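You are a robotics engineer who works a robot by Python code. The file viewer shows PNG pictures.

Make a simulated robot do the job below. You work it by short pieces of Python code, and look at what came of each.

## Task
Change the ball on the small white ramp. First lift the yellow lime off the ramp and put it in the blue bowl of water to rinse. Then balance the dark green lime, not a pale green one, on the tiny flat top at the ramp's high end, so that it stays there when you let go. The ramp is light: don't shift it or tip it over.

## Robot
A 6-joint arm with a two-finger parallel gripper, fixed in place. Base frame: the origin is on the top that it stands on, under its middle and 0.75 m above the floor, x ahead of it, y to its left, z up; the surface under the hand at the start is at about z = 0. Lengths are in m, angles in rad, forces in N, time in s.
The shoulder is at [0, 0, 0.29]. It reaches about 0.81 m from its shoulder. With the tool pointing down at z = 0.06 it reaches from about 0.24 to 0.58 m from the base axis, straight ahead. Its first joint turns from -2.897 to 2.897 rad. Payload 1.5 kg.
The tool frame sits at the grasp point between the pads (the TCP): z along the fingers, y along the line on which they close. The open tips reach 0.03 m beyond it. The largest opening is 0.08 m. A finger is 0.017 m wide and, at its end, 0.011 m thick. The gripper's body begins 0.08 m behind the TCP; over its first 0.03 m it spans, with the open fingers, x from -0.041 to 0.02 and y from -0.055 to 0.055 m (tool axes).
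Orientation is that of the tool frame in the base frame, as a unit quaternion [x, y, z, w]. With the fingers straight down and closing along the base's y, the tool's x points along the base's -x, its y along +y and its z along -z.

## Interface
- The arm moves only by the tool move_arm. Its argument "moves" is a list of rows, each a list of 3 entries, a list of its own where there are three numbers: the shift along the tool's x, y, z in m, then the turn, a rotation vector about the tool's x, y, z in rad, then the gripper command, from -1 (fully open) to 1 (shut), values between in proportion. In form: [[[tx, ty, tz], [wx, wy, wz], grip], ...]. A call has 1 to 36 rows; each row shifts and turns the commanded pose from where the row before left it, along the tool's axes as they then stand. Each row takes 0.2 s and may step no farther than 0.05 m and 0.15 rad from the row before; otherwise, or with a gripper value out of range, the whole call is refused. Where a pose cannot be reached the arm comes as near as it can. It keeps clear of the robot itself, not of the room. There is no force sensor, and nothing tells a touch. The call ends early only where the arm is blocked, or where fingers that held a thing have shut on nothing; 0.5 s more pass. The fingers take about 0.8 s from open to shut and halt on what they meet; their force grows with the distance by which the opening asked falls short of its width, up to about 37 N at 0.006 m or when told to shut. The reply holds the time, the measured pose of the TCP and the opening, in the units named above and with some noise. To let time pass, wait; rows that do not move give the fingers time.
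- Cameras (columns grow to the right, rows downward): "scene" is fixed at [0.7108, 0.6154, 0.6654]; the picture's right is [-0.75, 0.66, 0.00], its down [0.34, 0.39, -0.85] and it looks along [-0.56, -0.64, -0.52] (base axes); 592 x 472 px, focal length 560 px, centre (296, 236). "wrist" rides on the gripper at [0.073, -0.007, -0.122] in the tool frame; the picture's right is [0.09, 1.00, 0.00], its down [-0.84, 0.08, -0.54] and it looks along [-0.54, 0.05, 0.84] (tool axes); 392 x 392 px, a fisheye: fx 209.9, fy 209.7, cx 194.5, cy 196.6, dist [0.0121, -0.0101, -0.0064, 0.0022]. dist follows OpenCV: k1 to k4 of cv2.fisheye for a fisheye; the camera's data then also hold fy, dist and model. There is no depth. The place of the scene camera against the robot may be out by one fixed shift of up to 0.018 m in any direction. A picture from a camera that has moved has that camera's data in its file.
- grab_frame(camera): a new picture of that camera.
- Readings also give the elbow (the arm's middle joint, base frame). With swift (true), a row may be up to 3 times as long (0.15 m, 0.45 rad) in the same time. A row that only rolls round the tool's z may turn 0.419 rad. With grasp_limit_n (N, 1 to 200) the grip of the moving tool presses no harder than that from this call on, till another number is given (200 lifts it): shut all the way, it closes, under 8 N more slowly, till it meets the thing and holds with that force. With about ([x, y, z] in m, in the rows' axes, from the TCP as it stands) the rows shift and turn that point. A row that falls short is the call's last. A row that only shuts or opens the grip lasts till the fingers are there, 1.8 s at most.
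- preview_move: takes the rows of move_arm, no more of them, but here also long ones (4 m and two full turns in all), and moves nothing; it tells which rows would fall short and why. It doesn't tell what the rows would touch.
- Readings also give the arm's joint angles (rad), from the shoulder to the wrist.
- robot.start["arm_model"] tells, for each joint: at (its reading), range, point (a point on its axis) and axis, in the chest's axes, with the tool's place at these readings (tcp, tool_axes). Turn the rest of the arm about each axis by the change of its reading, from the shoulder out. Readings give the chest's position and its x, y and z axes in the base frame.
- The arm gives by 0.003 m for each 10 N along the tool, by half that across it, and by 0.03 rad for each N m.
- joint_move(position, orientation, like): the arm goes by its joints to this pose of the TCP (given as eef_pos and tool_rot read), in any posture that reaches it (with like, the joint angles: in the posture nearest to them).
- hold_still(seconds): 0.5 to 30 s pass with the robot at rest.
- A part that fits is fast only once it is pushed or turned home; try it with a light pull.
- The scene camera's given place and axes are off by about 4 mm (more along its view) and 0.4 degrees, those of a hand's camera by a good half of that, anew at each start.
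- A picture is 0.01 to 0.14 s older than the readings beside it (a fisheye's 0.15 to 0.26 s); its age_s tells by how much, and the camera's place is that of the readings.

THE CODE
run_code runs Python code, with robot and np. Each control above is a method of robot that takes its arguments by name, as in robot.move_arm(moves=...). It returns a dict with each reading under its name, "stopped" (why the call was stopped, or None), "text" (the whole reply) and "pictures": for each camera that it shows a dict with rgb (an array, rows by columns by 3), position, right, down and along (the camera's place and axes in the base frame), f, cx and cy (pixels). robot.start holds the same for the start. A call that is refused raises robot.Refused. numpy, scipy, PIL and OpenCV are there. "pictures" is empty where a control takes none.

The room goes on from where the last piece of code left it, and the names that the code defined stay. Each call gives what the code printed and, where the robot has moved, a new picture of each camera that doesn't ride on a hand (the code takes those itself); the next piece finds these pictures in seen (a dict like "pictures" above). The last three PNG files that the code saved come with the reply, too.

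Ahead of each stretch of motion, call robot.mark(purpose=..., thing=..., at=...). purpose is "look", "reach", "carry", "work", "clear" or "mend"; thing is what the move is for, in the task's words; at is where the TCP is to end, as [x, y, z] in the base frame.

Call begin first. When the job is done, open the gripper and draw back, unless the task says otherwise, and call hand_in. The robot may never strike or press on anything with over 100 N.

Request:
begin()

```text
The code runs in /workdir/runs/start0.
clock: 0.0
eef_pos: [0.2504, 0.2865, 0.3517]
tool_rot: [0.001, 1.0, 0.001, 0.0]
finger_gap: 0.0799
joint angles: [-0.853, 0.23, 0.0, 1.442, -0.548, 1.77, 0.307]
elbow: [0.0631, 0.0753, 0.5745]
chest position: [-0.0011, 0.0, 0.2906]
chest axes: [[1.0, -0.0002, 0.0], [0.0002, 1.0, 0.0], [0.0, 0.0, 1.0]]
at 0 s; pictures: scene
```

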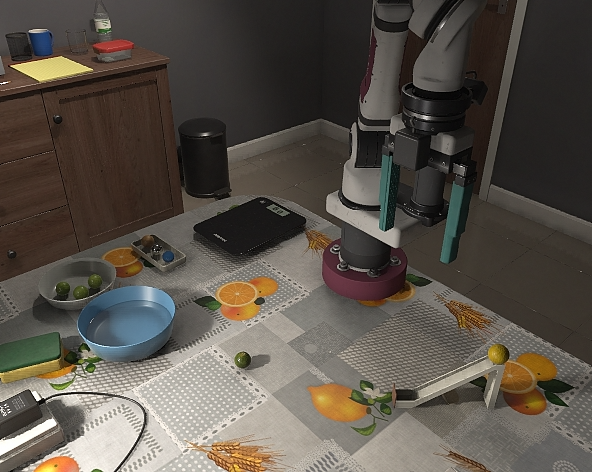

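```python
from PIL import Image
import cv2, json
print({k:v for k,v in robot.start.items() if k!='pictures'})
s=robot.grab_frame(camera='scene')
print(s.keys())
S=s['pictures']['scene']
print({k:v for k,v in S.items() if k!='rgb'})
w=robot.grab_frame(camera='wrist')
W=w['pictures']['wrist']
print({k:v for k,v in W.items() if k!='rgb'})
def save(im,name,box=None,k=2):
    I=Image.fromarray(im)
    if box: I=I.crop(box)
    I=I.resize((int(I.width*k),int(I.height*k)),Image.BICUBIC)
    I.save(name)
save(S['rgb'],'s.png',k=2)
save(W['rgb'],'w.png',k=2.5)
save(S['rgb'],'r.png',(380,320,540,430),k=7)
```

```text
{'stopped': None, 'text': 'clock: 0.0\neef_pos: [0.2504, 0.2865, 0.3517]\ntool_rot: [0.001, 1.0, 0.001, 0.0]\nfinger_gap: 0.0799\njoint angles: [-0.853, 0.23, 0.0, 1.442, -0.548, 1.77, 0.307]\nelbow: [0.0631, 0.0753, 0.5745]\nchest position: [-0.0011, 0.0, 0.2906]\nchest axes: [[1.0, -0.0002, 0.0], [0.0002, 1.0, 0.0], [0.0, 0.0, 1.0]]', 'clock': 0.0, 'eef_pos': [0.2504, 0.2865, 0.3517], 'tool_rot': [0.001, 1.0, 0.001, 0.0], 'finger_gap': 0.0799, 'joint angles': [-0.853, 0.23, 0.0, 1.442, -0.548, 1.77, 0.307], 'elbow': [0.0631, 0.0753, 0.5745], 'chest position': [-0.0011, 0.0, 0.2906], 'chest axes': [[1.0, -0.0002, 0.0], [0.0002, 1.0, 0.0], [0.0, 0.0, 1.0]], 'arm_model': {'at': [-0.85416, 0.23038, 0.0, 1.44129, -0.54856, 1.77046, 0.30718], 'range': [[-2.86234, 2.86234], [-1.46608, 2.05949], [0.0, 0.0], [0.03491, 2.56563], [-2.86234, 2.86234], [-2.86234, 2.86234], [-3.00197, 3.00197]], 'point': [[0.0, 0.0, -0.1], [0.0, 0.0, 0.0], [0.0135, 0.0155, 0.0877], [0.0642, 0.0737, 0.2853], [0.1247, 0.1432, 0.3061], [0.2492, 0.286, 0.2869], [0.2492, 0.286, 0.2169]], 'axis': [[0.0, 0.0, -1.0], [-0.754, 0.6569, 0.0], [0.0, 0.0, 0.0], [-0.754, 0.6569, 0.0], [0.6536, 0.7501, -0.1007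], [-0.2601, 0.8263, -0.4997], [0.0003, 0.0007, -1.0]], 'slides': [False, False, False, False, False, False, False], 'tcp': [0.2492, 0.2862, 0.0619], 'tool_axes': [[-1.0, 0.0019, -0.0003], [0.0019, 1.0, 0.0007], [0.0003, 0.0007, -1.0]]}}
dict_keys(['stopped', 'text', 'taken', 'pictures'])
{'position': array([0.7108, 0.6154, 0.6654]), 'right': array([-0.7514,  0.6598,  0.    ]), 'down': array([ 0.3449,  0.3928, -0.8525]), 'along': array([-0.5625, -0.6406, -0.5227]), 'f': 560.2, 'cx': 296.0, 'cy': 236.0, 'age_s': 0.129}
{'position': array([0.1776, 0.2789, 0.4734]), 'right': array([-9.010e-02,  9.959e-01,  1.000e-04]), 'down': array([0.8371, 0.0756, 0.5417]), 'along': array([ 0.5396,  0.0489, -0.8406]), 'f': 209.9, 'cx': 194.5, 'cy': 196.6, 'fy': 209.7, 'dist': array([ 0.0121, -0.0101, -0.0064,  0.0022]), 'model': 'fisheye', 'age_s': 0.196}
at 0 s; pictures: s.png, w.png, r.png
```

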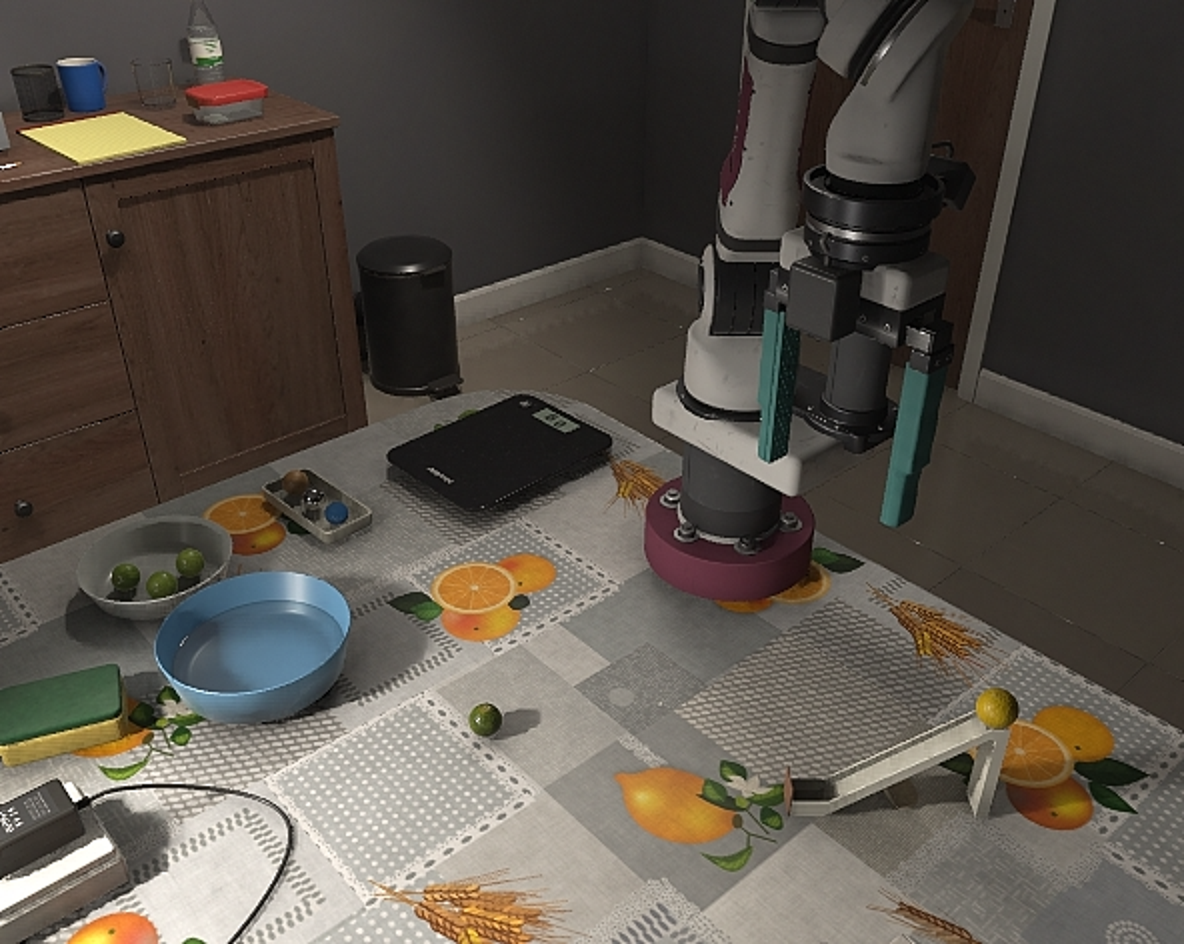

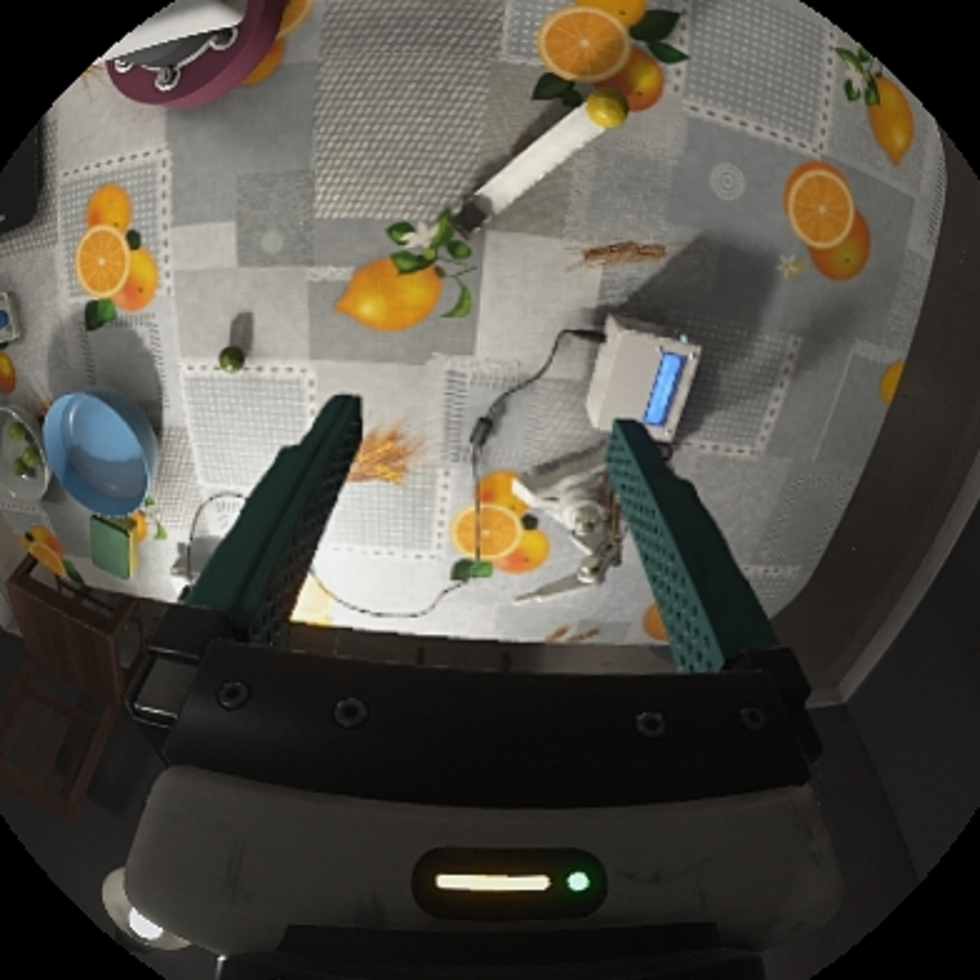

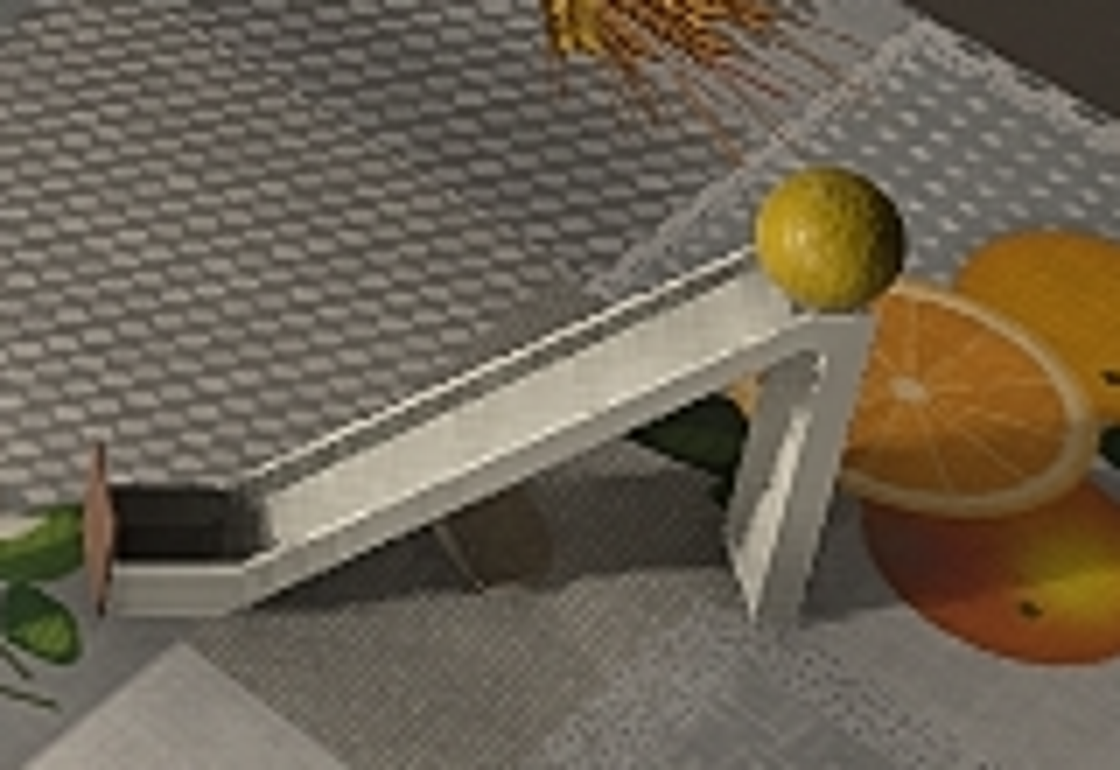

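```python
from scipy.spatial.transform import Rotation as Rot
from scipy.optimize import least_squares
def axes(C): return np.array([C['right'],C['down'],C['along']]).T
def ray(C,u,v):
    if C.get('model')=='fisheye':
        K=np.array([[C['f'],0,C['cx']],[0,C['fy'],C['cy']],[0,0,1]])
        p=cv2.fisheye.undistortPoints(np.array([[[u,v]]],float),K,np.array(C['dist'],float))[0,0]
    else: p=[(u-C['cx'])/C['f'],(v-C['cy'])/C['f']]
    d=axes(C)@np.array([p[0],p[1],1.]); return d/np.linalg.norm(d)
def proj(C,P):
    P=np.asarray(P,float); q=(P-C['position'])@axes(C)
    if C.get('model')=='fisheye':
        r=np.hypot(q[...,0],q[...,1]); th=np.arctan2(r,q[...,2]); k=C['dist']
        td=th*(1+k[0]*th**2+k[1]*th**4+k[2]*th**6+k[3]*th**8)
        return np.stack([C['cx']+C['f']*td*q[...,0]/np.maximum(r,1e-9),C['cy']+C['fy']*td*q[...,1]/np.maximum(r,1e-9)],-1)
    return np.stack([C['cx']+C['f']*q[...,0]/q[...,2],C['cy']+C['f']*q[...,1]/q[...,2]],-1)
def onz(C,u,v,z=0):
    d=ray(C,u,v); return C['position']+d*(z-C['position'][2])/d[2]
def tri(L):
    A=np.zeros((3,3));b=np.zeros(3)
    for C,u,v in L:
        d=ray(C,u,v);M=np.eye(3)-np.outer(d,d);A+=M;b+=M@C['position']
    P=np.linalg.solve(A,b)
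    return P,[np.round(proj(C,P)-[u,v],2) for C,u,v in L]
def avg(cam,n=8):
    Ls=[robot.grab_frame(camera=cam)['pictures'][cam] for i in range(n)]
    C=dict(Ls[-1]); C['rgb']=np.mean([l['rgb'] for l in Ls],0).round().astype(np.uint8)
    for k in ['position','right','down','along']: C[k]=np.mean([l[k] for l in Ls],0)
    return C
S0=avg('scene');W0=avg('wrist')
print(tri([(S0,380+830/7-.5,320+238/7-.5),(W0,607/2.5-.5,108/2.5-.5)]))
print(tri([(S0,485/2-.5,720/2-.5),(W0,231/2.5-.5,358/2.5-.5)]))
print('orange centre',tri([(S0,380+907/7-.5,320+388/7-.5),(W0,584/2.5-.5,43/2.5-.5)]))
print('orange centre2',tri([(S0,474/2-.5,587/2-.5),(W0,101/2.5-.5,261/2.5-.5)]))
def ortho(C,x0,x1,y0,y1,res=0.001,z=0):
    xs=np.arange(x0,x1,res);ys=np.arange(y0,y1,res)
    X,Y=np.meshgrid(xs,ys,indexing='ij')
    uv=proj(C,np.stack([X,Y,np.full_like(X,z)],-1)).astype(np.float32)
    return cv2.remap(C['rgb'],uv[...,0],uv[...,1],cv2.INTER_CUBIC)
a=ortho(S0,-.05,.7,-.4,.6);b=ortho(W0,-.05,.7,-.4,.6)
save(a,'a.png',k=1);save(b,'b.png',k=1)
save(S0['rgb'],'c.png',(20,220,280,390),k=4.5)
```

```text
(array([0.10398131, 0.35558936, 0.10265731]), [array([-3.3 ,  0.14]), array([ 2.33, -1.03])])
(array([0.3346917 , 0.04912888, 0.01985726]), [array([-1.92, -1.74]), array([ 1.55, -0.75])])
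orange centre (array([0.02664992, 0.34926749, 0.00351014]), [array([-2.69,  0.15]), array([ 1.67, -0.77])])
orange centre2 (array([ 0.22895309, -0.10940055,  0.0102232 ]), [array([-0.88, -1.05]), array([ 0.9 , -0.39])])
at 0 s; pictures: a.png, b.png, c.png
```

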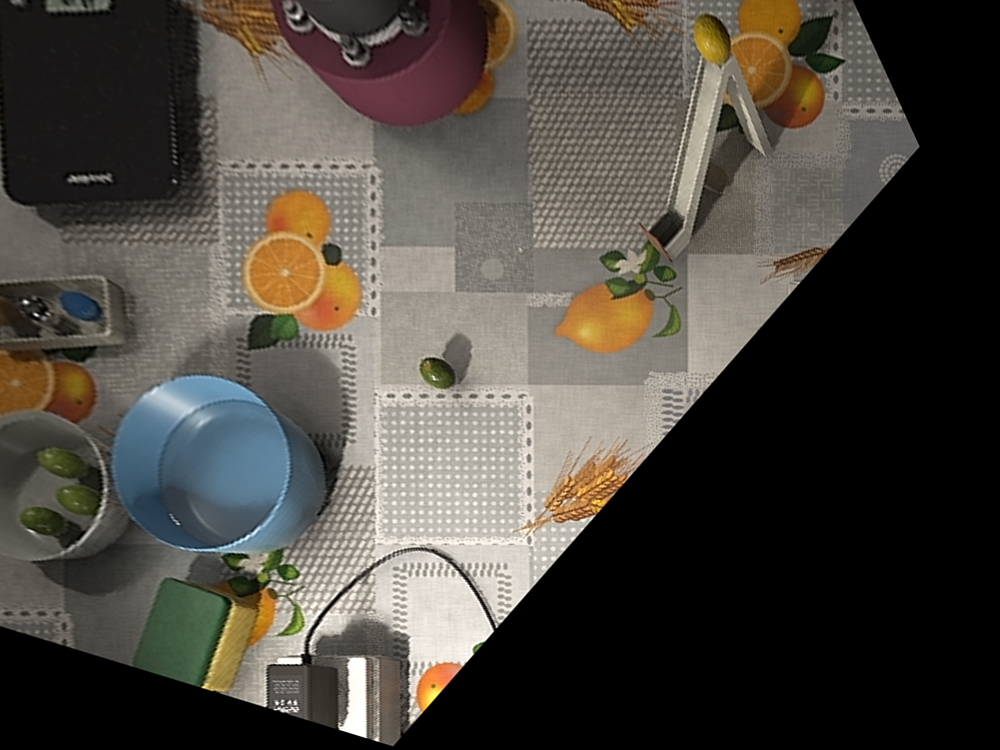

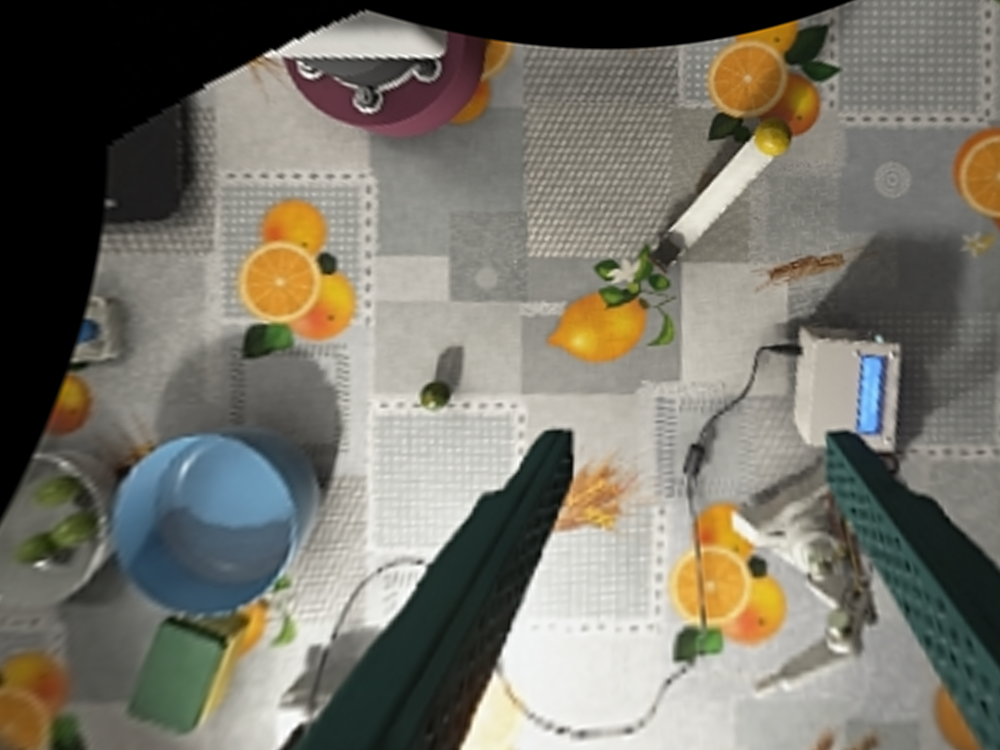

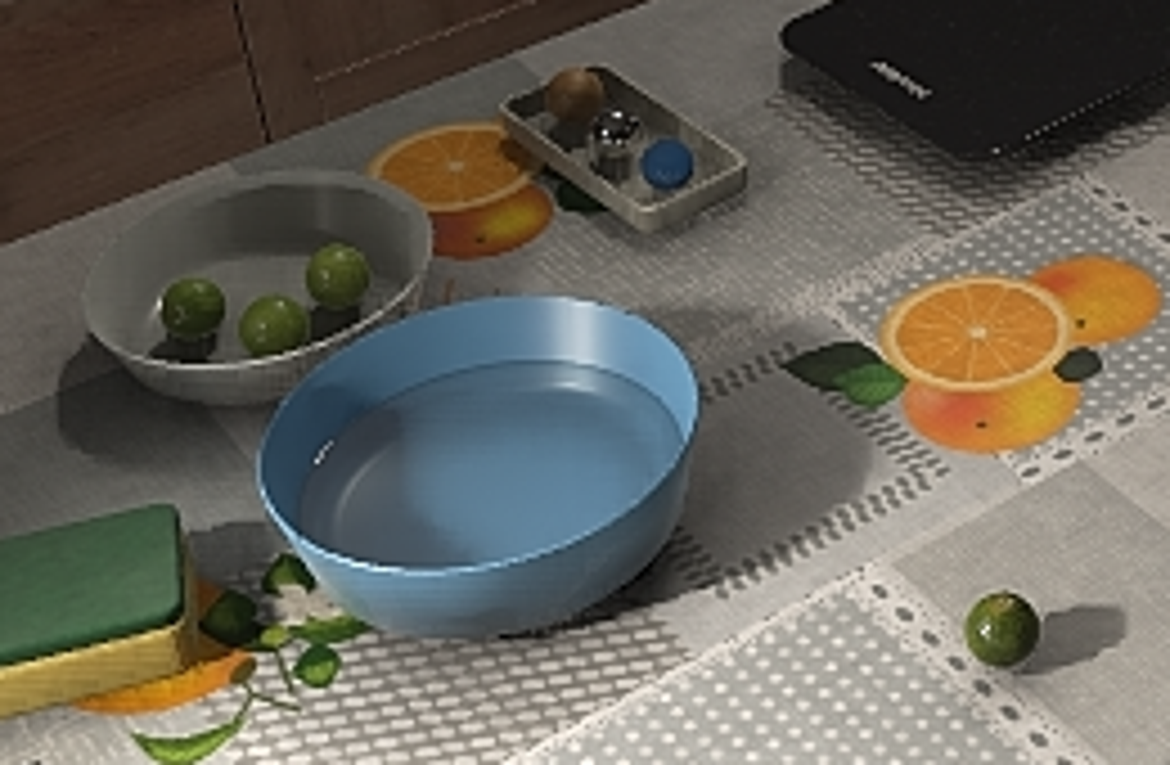

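```python
def gray(a): 
    g=cv2.cvtColor(a,cv2.COLOR_RGB2GRAY).astype(np.float32); return g
def prep(a,s=1.5):
    a=np.log(a.astype(np.float32)+10)
    return cv2.GaussianBlur(a,(0,0),s)-cv2.GaussianBlur(a,(0,0),10)
def match(A,B,reg,res=0.001,hw=22,sr=16,step=20,thr=0.8,s=1.5):
    a0=ortho(A,*reg,res=res);b0=ortho(B,*reg,res=res)
    a=prep(a0,s);b=prep(b0,s);out=[]
    for i in range(hw+sr,a.shape[0]-hw-sr,step):
        for j in range(hw+sr,a.shape[1]-hw-sr,step):
            if a0[i-hw-5:i+hw+6,j-hw-5:j+hw+6].max(-1).min()<4 or b0[i-hw-sr:i+hw+sr+1,j-hw-sr:j+hw+sr+1].max(-1).min()<4: continue
            t=a[i-hw:i+hw+1,j-hw:j+hw+1]
            if t.std()<0.02: continue
            g=t.mean(-1);gx,gy=np.gradient(g);ev=np.linalg.eigvalsh([[ (gx*gx).sum(),(gx*gy).sum()],[(gx*gy).sum(),(gy*gy).sum()]])
            if ev[0]/ev[1]<0.25: continue
            r=cv2.matchTemplate(b[i-hw-sr:i+hw+sr+1,j-hw-sr:j+hw+sr+1],t,cv2.TM_CCOEFF_NORMED)
            p,q=np.unravel_index(r.argmax(),r.shape)
            if r[p,q]<thr or min(p,q)<1 or max(p,q)>2*sr-1: continue
            dp=.5*(r[p-1,q]-r[p+1,q])/(r[p-1,q]-2*r[p,q]+r[p+1,q]);dq=.5*(r[p,q-1]-r[p,q+1])/(r[p,q-1]-2*r[p,q]+r[p,q+1])
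            Pa=np.array([reg[0]+i*res,reg[2]+j*res,0]);Pb=Pa+np.array([(p+dp-sr)*res,(q+dq-sr)*res,0])
            out.append((proj(A,Pa),proj(B,Pb),Pa,Pb,r[p,q]))
    return out
def corr(C,p):
    D=dict(C);R=axes(C);U,_,Vt=np.linalg.svd(R);R=U@Vt
    D['position']=C['position']+R@p[:3];R2=R@Rot.from_rotvec(p[3:6]).as_matrix()
    D['right'],D['down'],D['along']=R2.T; return D
def rays(C,uv):
    uv=np.asarray(uv,float).reshape(-1,2)
    if C.get('model')=='fisheye':
        K=np.array([[C['f'],0,C['cx']],[0,C['fy'],C['cy']],[0,0,1]])
        p=cv2.fisheye.undistortPoints(uv[None].copy(),K,np.array(C['dist'],float))[0]
    else: p=(uv-[C['cx'],C['cy']])/C['f']
    d=np.c_[p,np.ones(len(p))]@axes(C).T; return d/np.linalg.norm(d,axis=1,keepdims=True)
def onzs(C,uv,z=0):
    d=rays(C,uv); return C['position']+d*((z-C['position'][2])/d[:,2:3])
M0=match(S0,W0,(-.05,.7,-.4,.6))
print(len(M0))
ua=np.array([m[0] for m in M0]);ub=np.array([m[1] for m in M0])
def f(p):
    a=onzs(corr(S0,p[:6]),ua);b=onzs(corr(W0,p[6:12]),ub)
    return np.r_[((a-b)[:,:2]/0.001).ravel(),p[:3]/.01,p[3:6]/.005,p[6:9]/.002,p[9:12]/.003]
r=least_squares(f,np.zeros(12),loss='soft_l1');print(r.x.round(4),np.median(abs(r.fun)))
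pS=r.x[:6];pW=r.x[6:]
Sc=corr(S0,pS);Wc=corr(W0,pW)
print(Sc['position'])
print(tri([(Sc,380+830/7-.5,320+238/7-.5),(Wc,607/2.5-.5,108/2.5-.5)]))
print(tri([(Sc,485/2-.5,720/2-.5),(Wc,231/2.5-.5,358/2.5-.5)]))
print([robot.grab_frame(camera='wrist')['pictures']['wrist']['position'] for i in range(4)])
save(W0['rgb'],'a.png',(170,20,270,110),k=10)
save(S0['rgb'],'b.png',(460,335,530,415),k=12)
save(W0['rgb'],'c.png',(0,110,110,220),k=8)
```

```text
316
[-0.0138 -0.0093 -0.0014 -0.0114  0.0049 -0.0002  0.0003 -0.0007  0.0008
  0.0002  0.0035 -0.0003] 0.1345514121422961
[0.71873916 0.6035895  0.67405475]
(array([0.10605554, 0.35322192, 0.10140261]), [array([-0.11,  0.  ]), array([ 0.08, -0.03])])
(array([0.33892625, 0.0434071 , 0.01196168]), [array([-0.01, -0.01]), array([ 0.01, -0.  ])])
[array([0.1776, 0.2789, 0.4734]), array([0.1776, 0.2789, 0.4734]), array([0.1776, 0.2789, 0.4734]), array([0.1776, 0.2789, 0.4734])]
at 0 s; pictures: a.png, b.png, c.png
```

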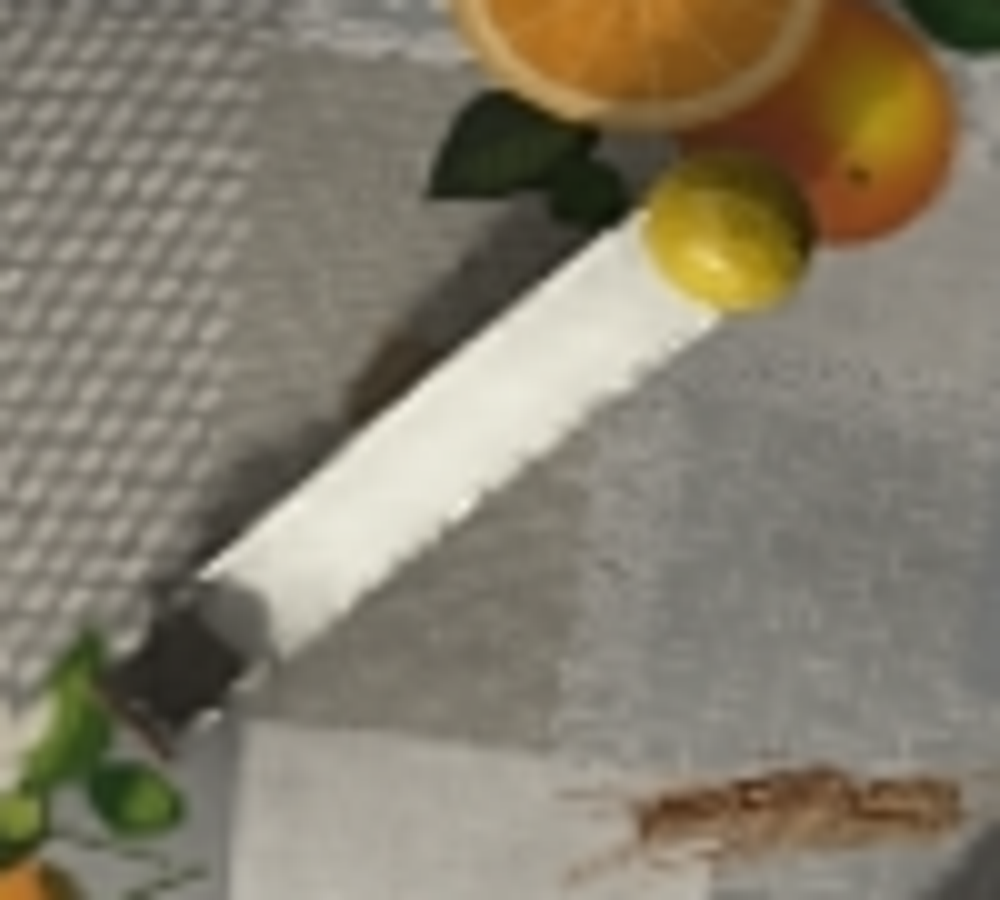

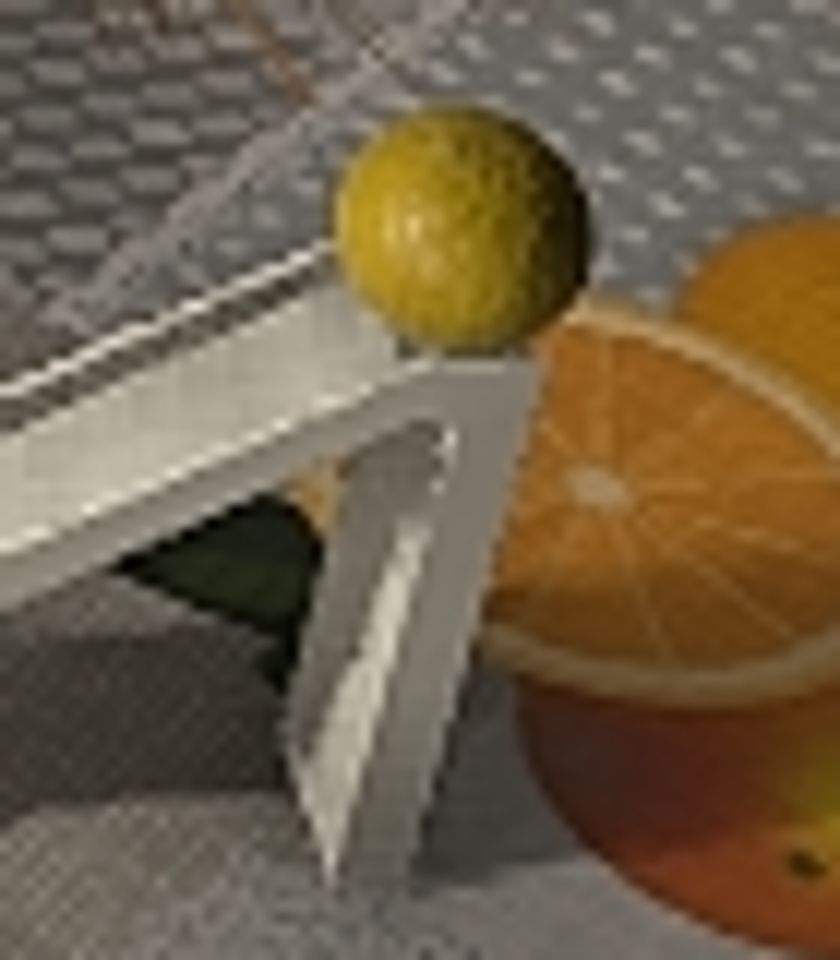

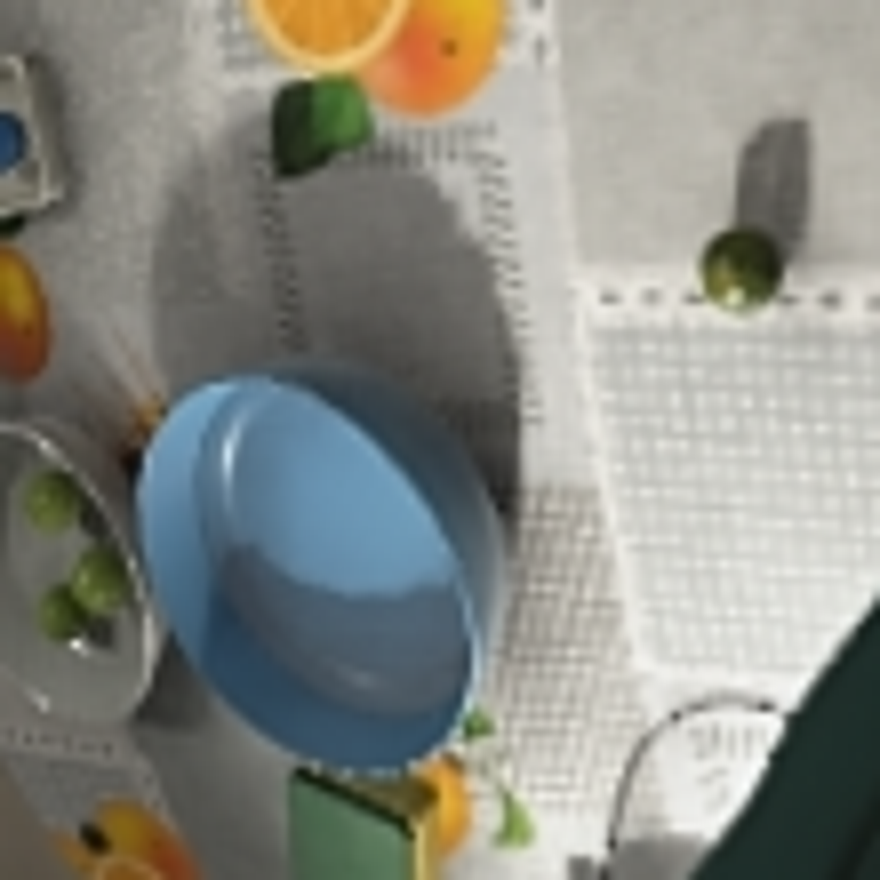

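```python
Y=np.array([0.10606,0.35322,0.1014]);G=np.array([0.3389,0.0434,0.012])
lo=onz(Wc,170+24.2-.5,20+61.8-.5,0.009);print(lo, np.degrees(np.arctan2(*(Y-lo)[[1,0]])))
for z in (0.088,0.09,0.092):
    print(z,onz(Sc,460+432/12-.5,335+362/12-.5,z),onz(Sc,460+535/12-.5,335+362/12-.5,z),onz(Sc,460+335/12-.5,335+243/12-.5,z))
print('foot',onz(Sc,460+330/12-.5,335+885/12-.5),onz(Sc,460+405/12-.5,335+885/12-.5), onz(Sc,380+225/7-.5,320+615/7-.5),onz(Sc,380+110/7-.5,320+615/7-.5))
# bowl rim
rs=np.array([(259,470),(700,400),(540,296),(430,573),(330,345),(620,515),(300,535),(660,325)])/4.5+[20-.5,220-.5]
rw=np.array([(137,510),(245,375),(475,660),(380,772),(390,480),(200,670)])/8+[-.5,110-.5]
def fb(p): return np.r_[np.linalg.norm(onzs(Sc,rs,p[2])[:,:2]-p[:2],axis=1)-p[3],np.linalg.norm(onzs(Wc,rw,p[2])[:,:2]-p[:2],axis=1)-p[3]]
r=least_squares(fb,[.43,-.14,.06,.08]);print('bowl',r.x,r.fun.round(4));BOWL=r.x
def Rdown(yaw): return Rot.from_euler('z',yaw)*Rot.from_quat([0,1,0,0])
cmd={'p':np.array(robot.start['eef_pos']),'R':Rot.from_quat(robot.start['tool_rot']),'g':-1.}
def gap2g(w): return float(np.clip(1-2*w/0.08,-1,1))
def rows_from(poses):
    p,R=cmd['p'],cmd['R'];rows=[]
    for q,Q,g in poses:
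        rows.append([R.inv().apply(q-p).tolist(),(R.inv()*Q).as_rotvec().tolist(),float(g)]);p,R=q,Q
    return rows
def bez(ctrl,R1,g1,n,ease=True):
    P=np.array([cmd['p']]+list(ctrl),float)
    from scipy.special import comb
    T=np.linspace(0,1,600);k=len(P)-1
    B=sum(comb(k,i)*((1-T)**(k-i)*T**i)[:,None]*P[i] for i in range(k+1))
    L=np.r_[0,np.cumsum(np.linalg.norm(np.diff(B,axis=0),axis=1))];L/=max(L[-1],1e-12)
    rv=(cmd['R'].inv()*R1).as_rotvec();out=[]
    for i in range(1,n+1):
        t=i/n;s=(.5-.5*np.cos(np.pi*t))*.75+.25*t if ease else t
        out.append((np.array([np.interp(s,L,B[:,j]) for j in range(3)]),cmd['R']*Rot.from_rotvec(rv*s),cmd['g']+(g1-cmd['g'])*s))
    return out
log=[]
def go(poses,**kw):
    r=robot.move_arm(moves=rows_from(poses),**kw)
    cmd['p'],cmd['R'],cmd['g']=poses[-1]
    log.append((dict(cmd),r));print(r['text'],r['stopped'],'\ncmd',cmd['p'].round(4),cmd['R'].as_quat().round(4));return r
yaw=np.radians(-42)
ps=bez([[.12,.345,.31],[Y[0],Y[1],0.175]],Rdown(yaw),gap2g(.05),10)
print(robot.preview_move(moves=rows_from(ps))['text'])
```

```text
[0.18847794 0.27986843 0.009     ] 138.33107120182717
0.088 [0.11460708 0.35740455 0.088     ] [0.1053076  0.36559076 0.088     ] [0.10568953 0.33850377 0.088     ]
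0.09 [0.11666877 0.3582447  0.09      ] [0.10740102 0.36640297 0.09      ] [0.10778166 0.33940842 0.09      ]
0.092 [0.11873046 0.35908484 0.092     ] [0.10949445 0.36721517 0.092     ] [0.10987378 0.34031306 0.092     ]
foot [0.114659   0.36195217 0.        ] [0.10752271 0.3682389  0.        ] [ 1.99297196e-01  2.85105657e-01 -1.11022302e-16] [ 2.18067158e-01  2.68570437e-01 -1.11022302e-16]
bowl [ 0.44293148 -0.14386135  0.04996537  0.08079044] [-0.0004  0.0012 -0.0018  0.0017  0.0049  0.0015 -0.0009  0.0014 -0.0006
  0.0011  0.0018 -0.0012 -0.0056 -0.003 ]
every row is in reach
at 0 s; pictures: scene
```

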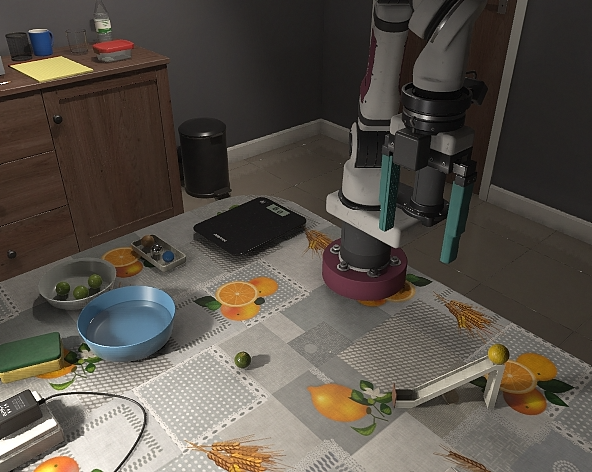

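```python
yaw=np.radians(-41.6)
robot.mark(purpose='reach',thing='yellow lime',at=[float(Y[0]),float(Y[1]),0.123])
ps=bez([[.115,.348,.30],[Y[0],Y[1],0.17]],Rdown(yaw),gap2g(.05),10)
r=go(ps)
S1=avg('scene');W1=avg('wrist')
print({k:v for k,v in W1.items() if k!='rgb'})
save(W1['rgb'],'a.png',k=2.5)
print(proj(corr(W1,pW),Y))
save(W1['rgb'],'b.png',(130,110,260,240),k=8)
```

```text
clock: 2.4
eef_pos: [0.1048, 0.3529, 0.169]
tool_rot: [0.356, 0.935, -0.002, 0.001]
finger_gap: 0.051
joint angles: [-1.283, 0.379, 0.0, 1.916, -0.267, 0.995, 1.747]
elbow: [0.0379, 0.1347, 0.5605]
joints allow a turn about the tool's z of: [1.222, -4.712]
chest position: [-0.0011, 0.0, 0.2906]
chest axes: [[1.0, 0.0, 0.0], [0.0, 1.0, 0.0], [0.0, 0.0, 1.0]] None 
cmd [0.1061 0.3532 0.17  ] [ 0.3551  0.9348 -0.      0.    ]
{'position': array([0.0475, 0.3958, 0.2909]), 'right': array([ 0.593 ,  0.8052, -0.0044]), 'down': array([ 0.6769, -0.4956,  0.5442]), 'along': array([ 0.436 , -0.3257, -0.839 ]), 'f': 209.9, 'cx': 194.5, 'cy': 196.6, 'fy': 209.7, 'dist': array([ 0.0121, -0.0101, -0.0064,  0.0022]), 'model': 'fisheye', 'age_s': 0.184}
[194.81258504 153.0420026 ]
at 2 s; pictures: scene, a.png, b.png
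```

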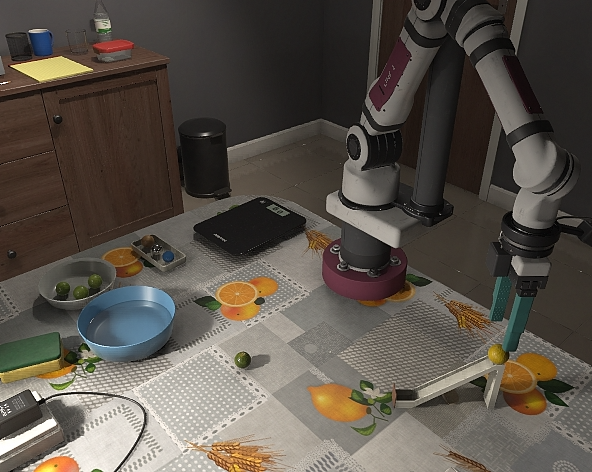

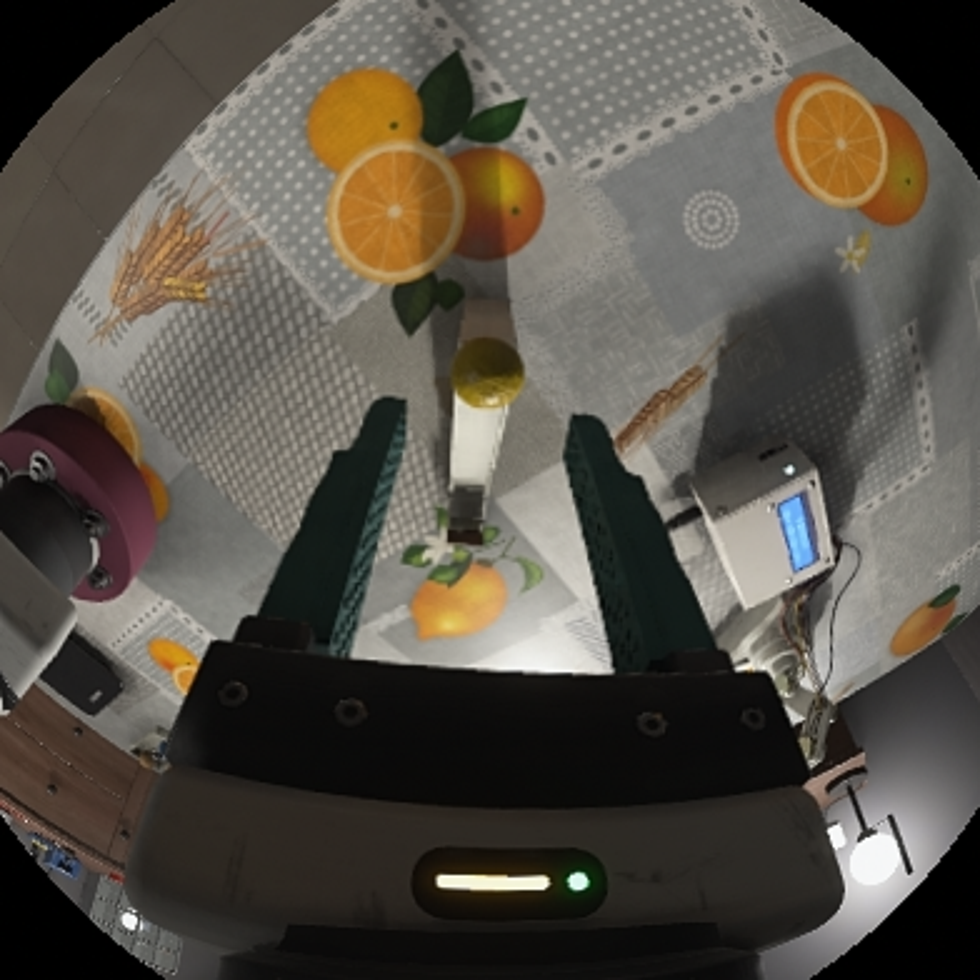

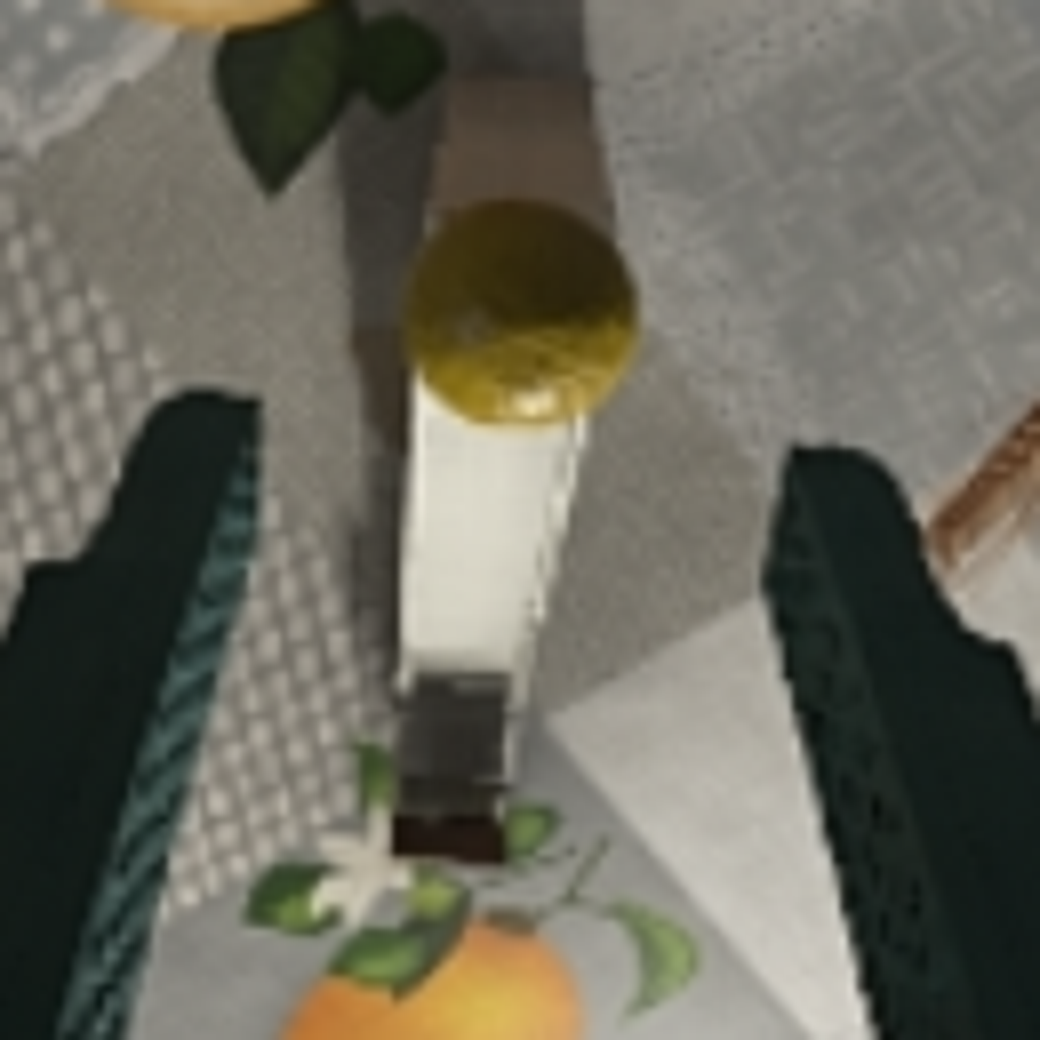

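```python
from scipy.ndimage import map_coordinates
def outline(C,P,rad,ang):
    d=P-C['position'];D=np.linalg.norm(d);d=d/D
    e1=C['right']-d*(C['right']@d);e1/=np.linalg.norm(e1);e2=np.cross(d,e1);a=np.arcsin(rad/D)
    return proj(C,C['position']+np.cos(a)*d+np.sin(a)*(np.cos(ang)[:,None]*e1+np.sin(ang)[:,None]*e2))
def fitball(C,u,v,rpx,angs=None,sr=2.5,it=3):
    # returns centre pixel and angular radius
    im=C['rgb'].astype(float);d=ray(C,u,v);a=np.arccos(d@ray(C,u+rpx,v))
    ang=np.radians(np.arange(0,360,5) if angs is None else angs)
    for k in range(it):
        o=outline(C,C['position']+d,np.sin(a),ang);c=proj(C,C['position']+d);n=o-c;n/=np.linalg.norm(n,axis=1,keepdims=True)
        ts=np.arange(-sr,sr+.01,.1) if k==0 else np.arange(-1.5,1.51,.1);E=[]
        for oi,ni in zip(o,n):
            pts=oi+ts[:,None]*ni
            g=np.sqrt(sum((map_coordinates(im[...,ch],[pts[:,1]+.5*ni[1],pts[:,0]+.5*ni[0]],order=1)-map_coordinates(im[...,ch],[pts[:,1]-.5*ni[1],pts[:,0]-.5*ni[0]],order=1))**2 for ch in range(3)))
            w=np.clip(g-.7*g.max(),0,None);E.append((pts*w[:,None]).sum(0)/w.sum())
        E=np.array(E);R=rays(C,E)
        def ff(p): return (np.arccos(R@ray(C,p[0],p[1]))-p[2])*C['f']
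        r=least_squares(ff,[c[0],c[1],a],loss='cauchy',f_scale=.2,x_scale=[1,1,.005]);d=ray(C,*r.x[:2]);a=r.x[2]
    return r.x[0],r.x[1],a,np.median(abs(r.fun))
yS=fitball(S0,498.1,353.5,10.5);yW0=fitball(W0,242.3,42.7,8.2);yW1=fitball(W1,194.6,148.7,14.3)
gS=fitball(S0,242,359.5,8.2);gW0=fitball(W0,92.2,143.1,5.1)
print(yS,yW0,yW1,gS,gW0,sep='\n')
views=[S0,W0,W1];pairs=[(0,1,ua,ub)]
def addpair(i,j,Ci,Cj,reg,**k):
    M=match(Ci,Cj,reg,**k);print(i,j,len(M))
    if len(M)>5: pairs.append((i,j,np.array([m[0] for m in M]),np.array([m[1] for m in M])))
addpair(0,2,Sc,corr(W1,pW),(-.2,.5,-.1,.6),sr=8);addpair(1,2,Wc,corr(W1,pW),(-.1,.5,-.1,.7),sr=8)
tracks=[[(0,*yS[:2]),(1,*yW0[:2]),(2,*yW1[:2])],[(0,*gS[:2]),(1,*gW0[:2])]]
def cams(p):
    return [corr(views[0],p[:6])]+[corr(views[i],p[6:12]+p[13+6*(i-1):19+6*(i-1)]) for i in range(1,len(views))]
def BA(p0=None,sp=.0003,sa=.0008,sz=.002):
    n=13+6*(len(views)-1)
    def f(p):
        Cs=cams(p);o=[]
        for i,j,a,b in pairs: o.append(((onzs(Cs[i],a,p[12])-onzs(Cs[j],b,p[12]))[:,:2]/0.0006).ravel())
        o=np.concatenate(o);o=np.sign(o)*np.sqrt(np.log1p(o**2))
        t=[]
        for T in tracks:
            P,_=tri([(Cs[i],u,v) for i,u,v in T]);t+=[(proj(Cs[i],P)-[u,v])/.15 for i,u,v in T]
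        return np.r_[o,np.concatenate(t),p[:3]/.01,p[3:6]/.006,p[6:9]/.002,p[9:12]/.004,p[12]/sz,(p[13:].reshape(-1,6)/np.r_[[sp]*3,[sa]*3]).ravel()]
    x=np.zeros(n);x[:len(p0)]=p0
    r=least_squares(f,x,x_scale=.001);sd=np.sqrt(np.diag(np.linalg.inv(r.jac.T@r.jac)))
    print('S',r.x[:6].round(4),'W',r.x[6:12].round(4),'z',r.x[12].round(4),'\nsd',sd[6:13].round(4),'\n',r.x[13:].reshape(-1,6).round(4),np.median(abs(r.fun)))
    return r.x
pB=BA(np.r_[pS,pW]);Cs=cams(pB)
Y,e=tri([(Cs[i],u,v) for i,u,v in tracks[0]]);print(Y,e,[np.linalg.norm(Y-Cs[i]['position'])*np.sin(b[2]) for i,b in enumerate([yS,yW0,yW1])])
G,e=tri([(Cs[i],u,v) for i,u,v in tracks[1]]);print(G,e,[np.linalg.norm(G-Cs[i]['position'])*np.sin(b[2]) for i,b in enumerate([gS,gW0])])
def fingerpts(r,gap=None):
    R=Rot.from_quat(r['tool_rot']);g=(gap or r['finger_gap'])/2
    return np.array(r['eef_pos'])+R.apply([[x,s*y,.03] for s in(-1,1) for x,y in((.0085,g),(-.0085,g),(-.0085,g+.011),(.0085,g+.011))])
def over(C,rgb,pts,name,box,k):
    I=np.array(Image.fromarray(rgb).crop(box).resize(((box[2]-box[0])*k,(box[3]-box[1])*k),Image.BICUBIC))
    for u,v in proj(C,np.array(pts)): cv2.circle(I,(int(round((u+.5-box[0])*k)),int(round((v+.5-box[1])*k))),2,(255,0,0),-1)
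    Image.fromarray(I).save(name)
r1=log[-1][1]
over(Cs[2],W1['rgb'],np.r_[fingerpts(r1),[Y]],'a.png',(130,110,260,240),8)
over(Cs[0],S1['rgb'],np.r_[fingerpts(r1),[Y]],'b.png',(465,290,545,390),10)
```

```text
(np.float64(498.1175421061149), np.float64(353.7476055418393), np.float64(0.016666682246133543), np.float64(0.15980573112247187))
(np.float64(242.52357558677244), np.float64(42.46485656024821), np.float64(0.037495705542516286), np.float64(0.10674248577985125))
(np.float64(194.54640353130264), np.float64(148.91032438208006), np.float64(0.06908116039905374), np.float64(0.22108681575773115))
(np.float64(242.23998303201483), np.float64(359.5173601261853), np.float64(0.014137492480629217), np.float64(0.10553404544904703))
(np.float64(92.22879458304475), np.float64(143.3176164762433), np.float64(0.024426743541983303), np.float64(0.09360243011383002))
0 2 161
1 2 230
S [-0.0192 -0.0111 -0.0134 -0.0107  0.0064  0.0014] W [-0.0013  0.0012 -0.0037 -0.0007  0.0047 -0.0013] z -0.0044 
sd [0.0008 0.0011 0.0014 0.0007 0.0018 0.0026 0.0015] 
 [[-0.     -0.0002  0.0003  0.0007 -0.0032  0.0027]
 [-0.      0.0002 -0.0004 -0.0008  0.0034 -0.0028]] 0.26554956093685844
[0.10396685 0.35313711 0.09828187] [array([0.14, 0.04]), array([-0.  ,  0.08]), array([-0.21,  0.07])] [np.float64(0.014865327750557803), np.float64(0.014722344176864494), np.float64(0.014460748163343216)]
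[0.34169197 0.03838177 0.00990211] [array([-0.06, -0.06]), array([ 0.05, -0.02])] [np.float64(0.013595065291892942), np.float64(0.013428799585153755)]
at 2 s; pictures: a.png, b.png
```

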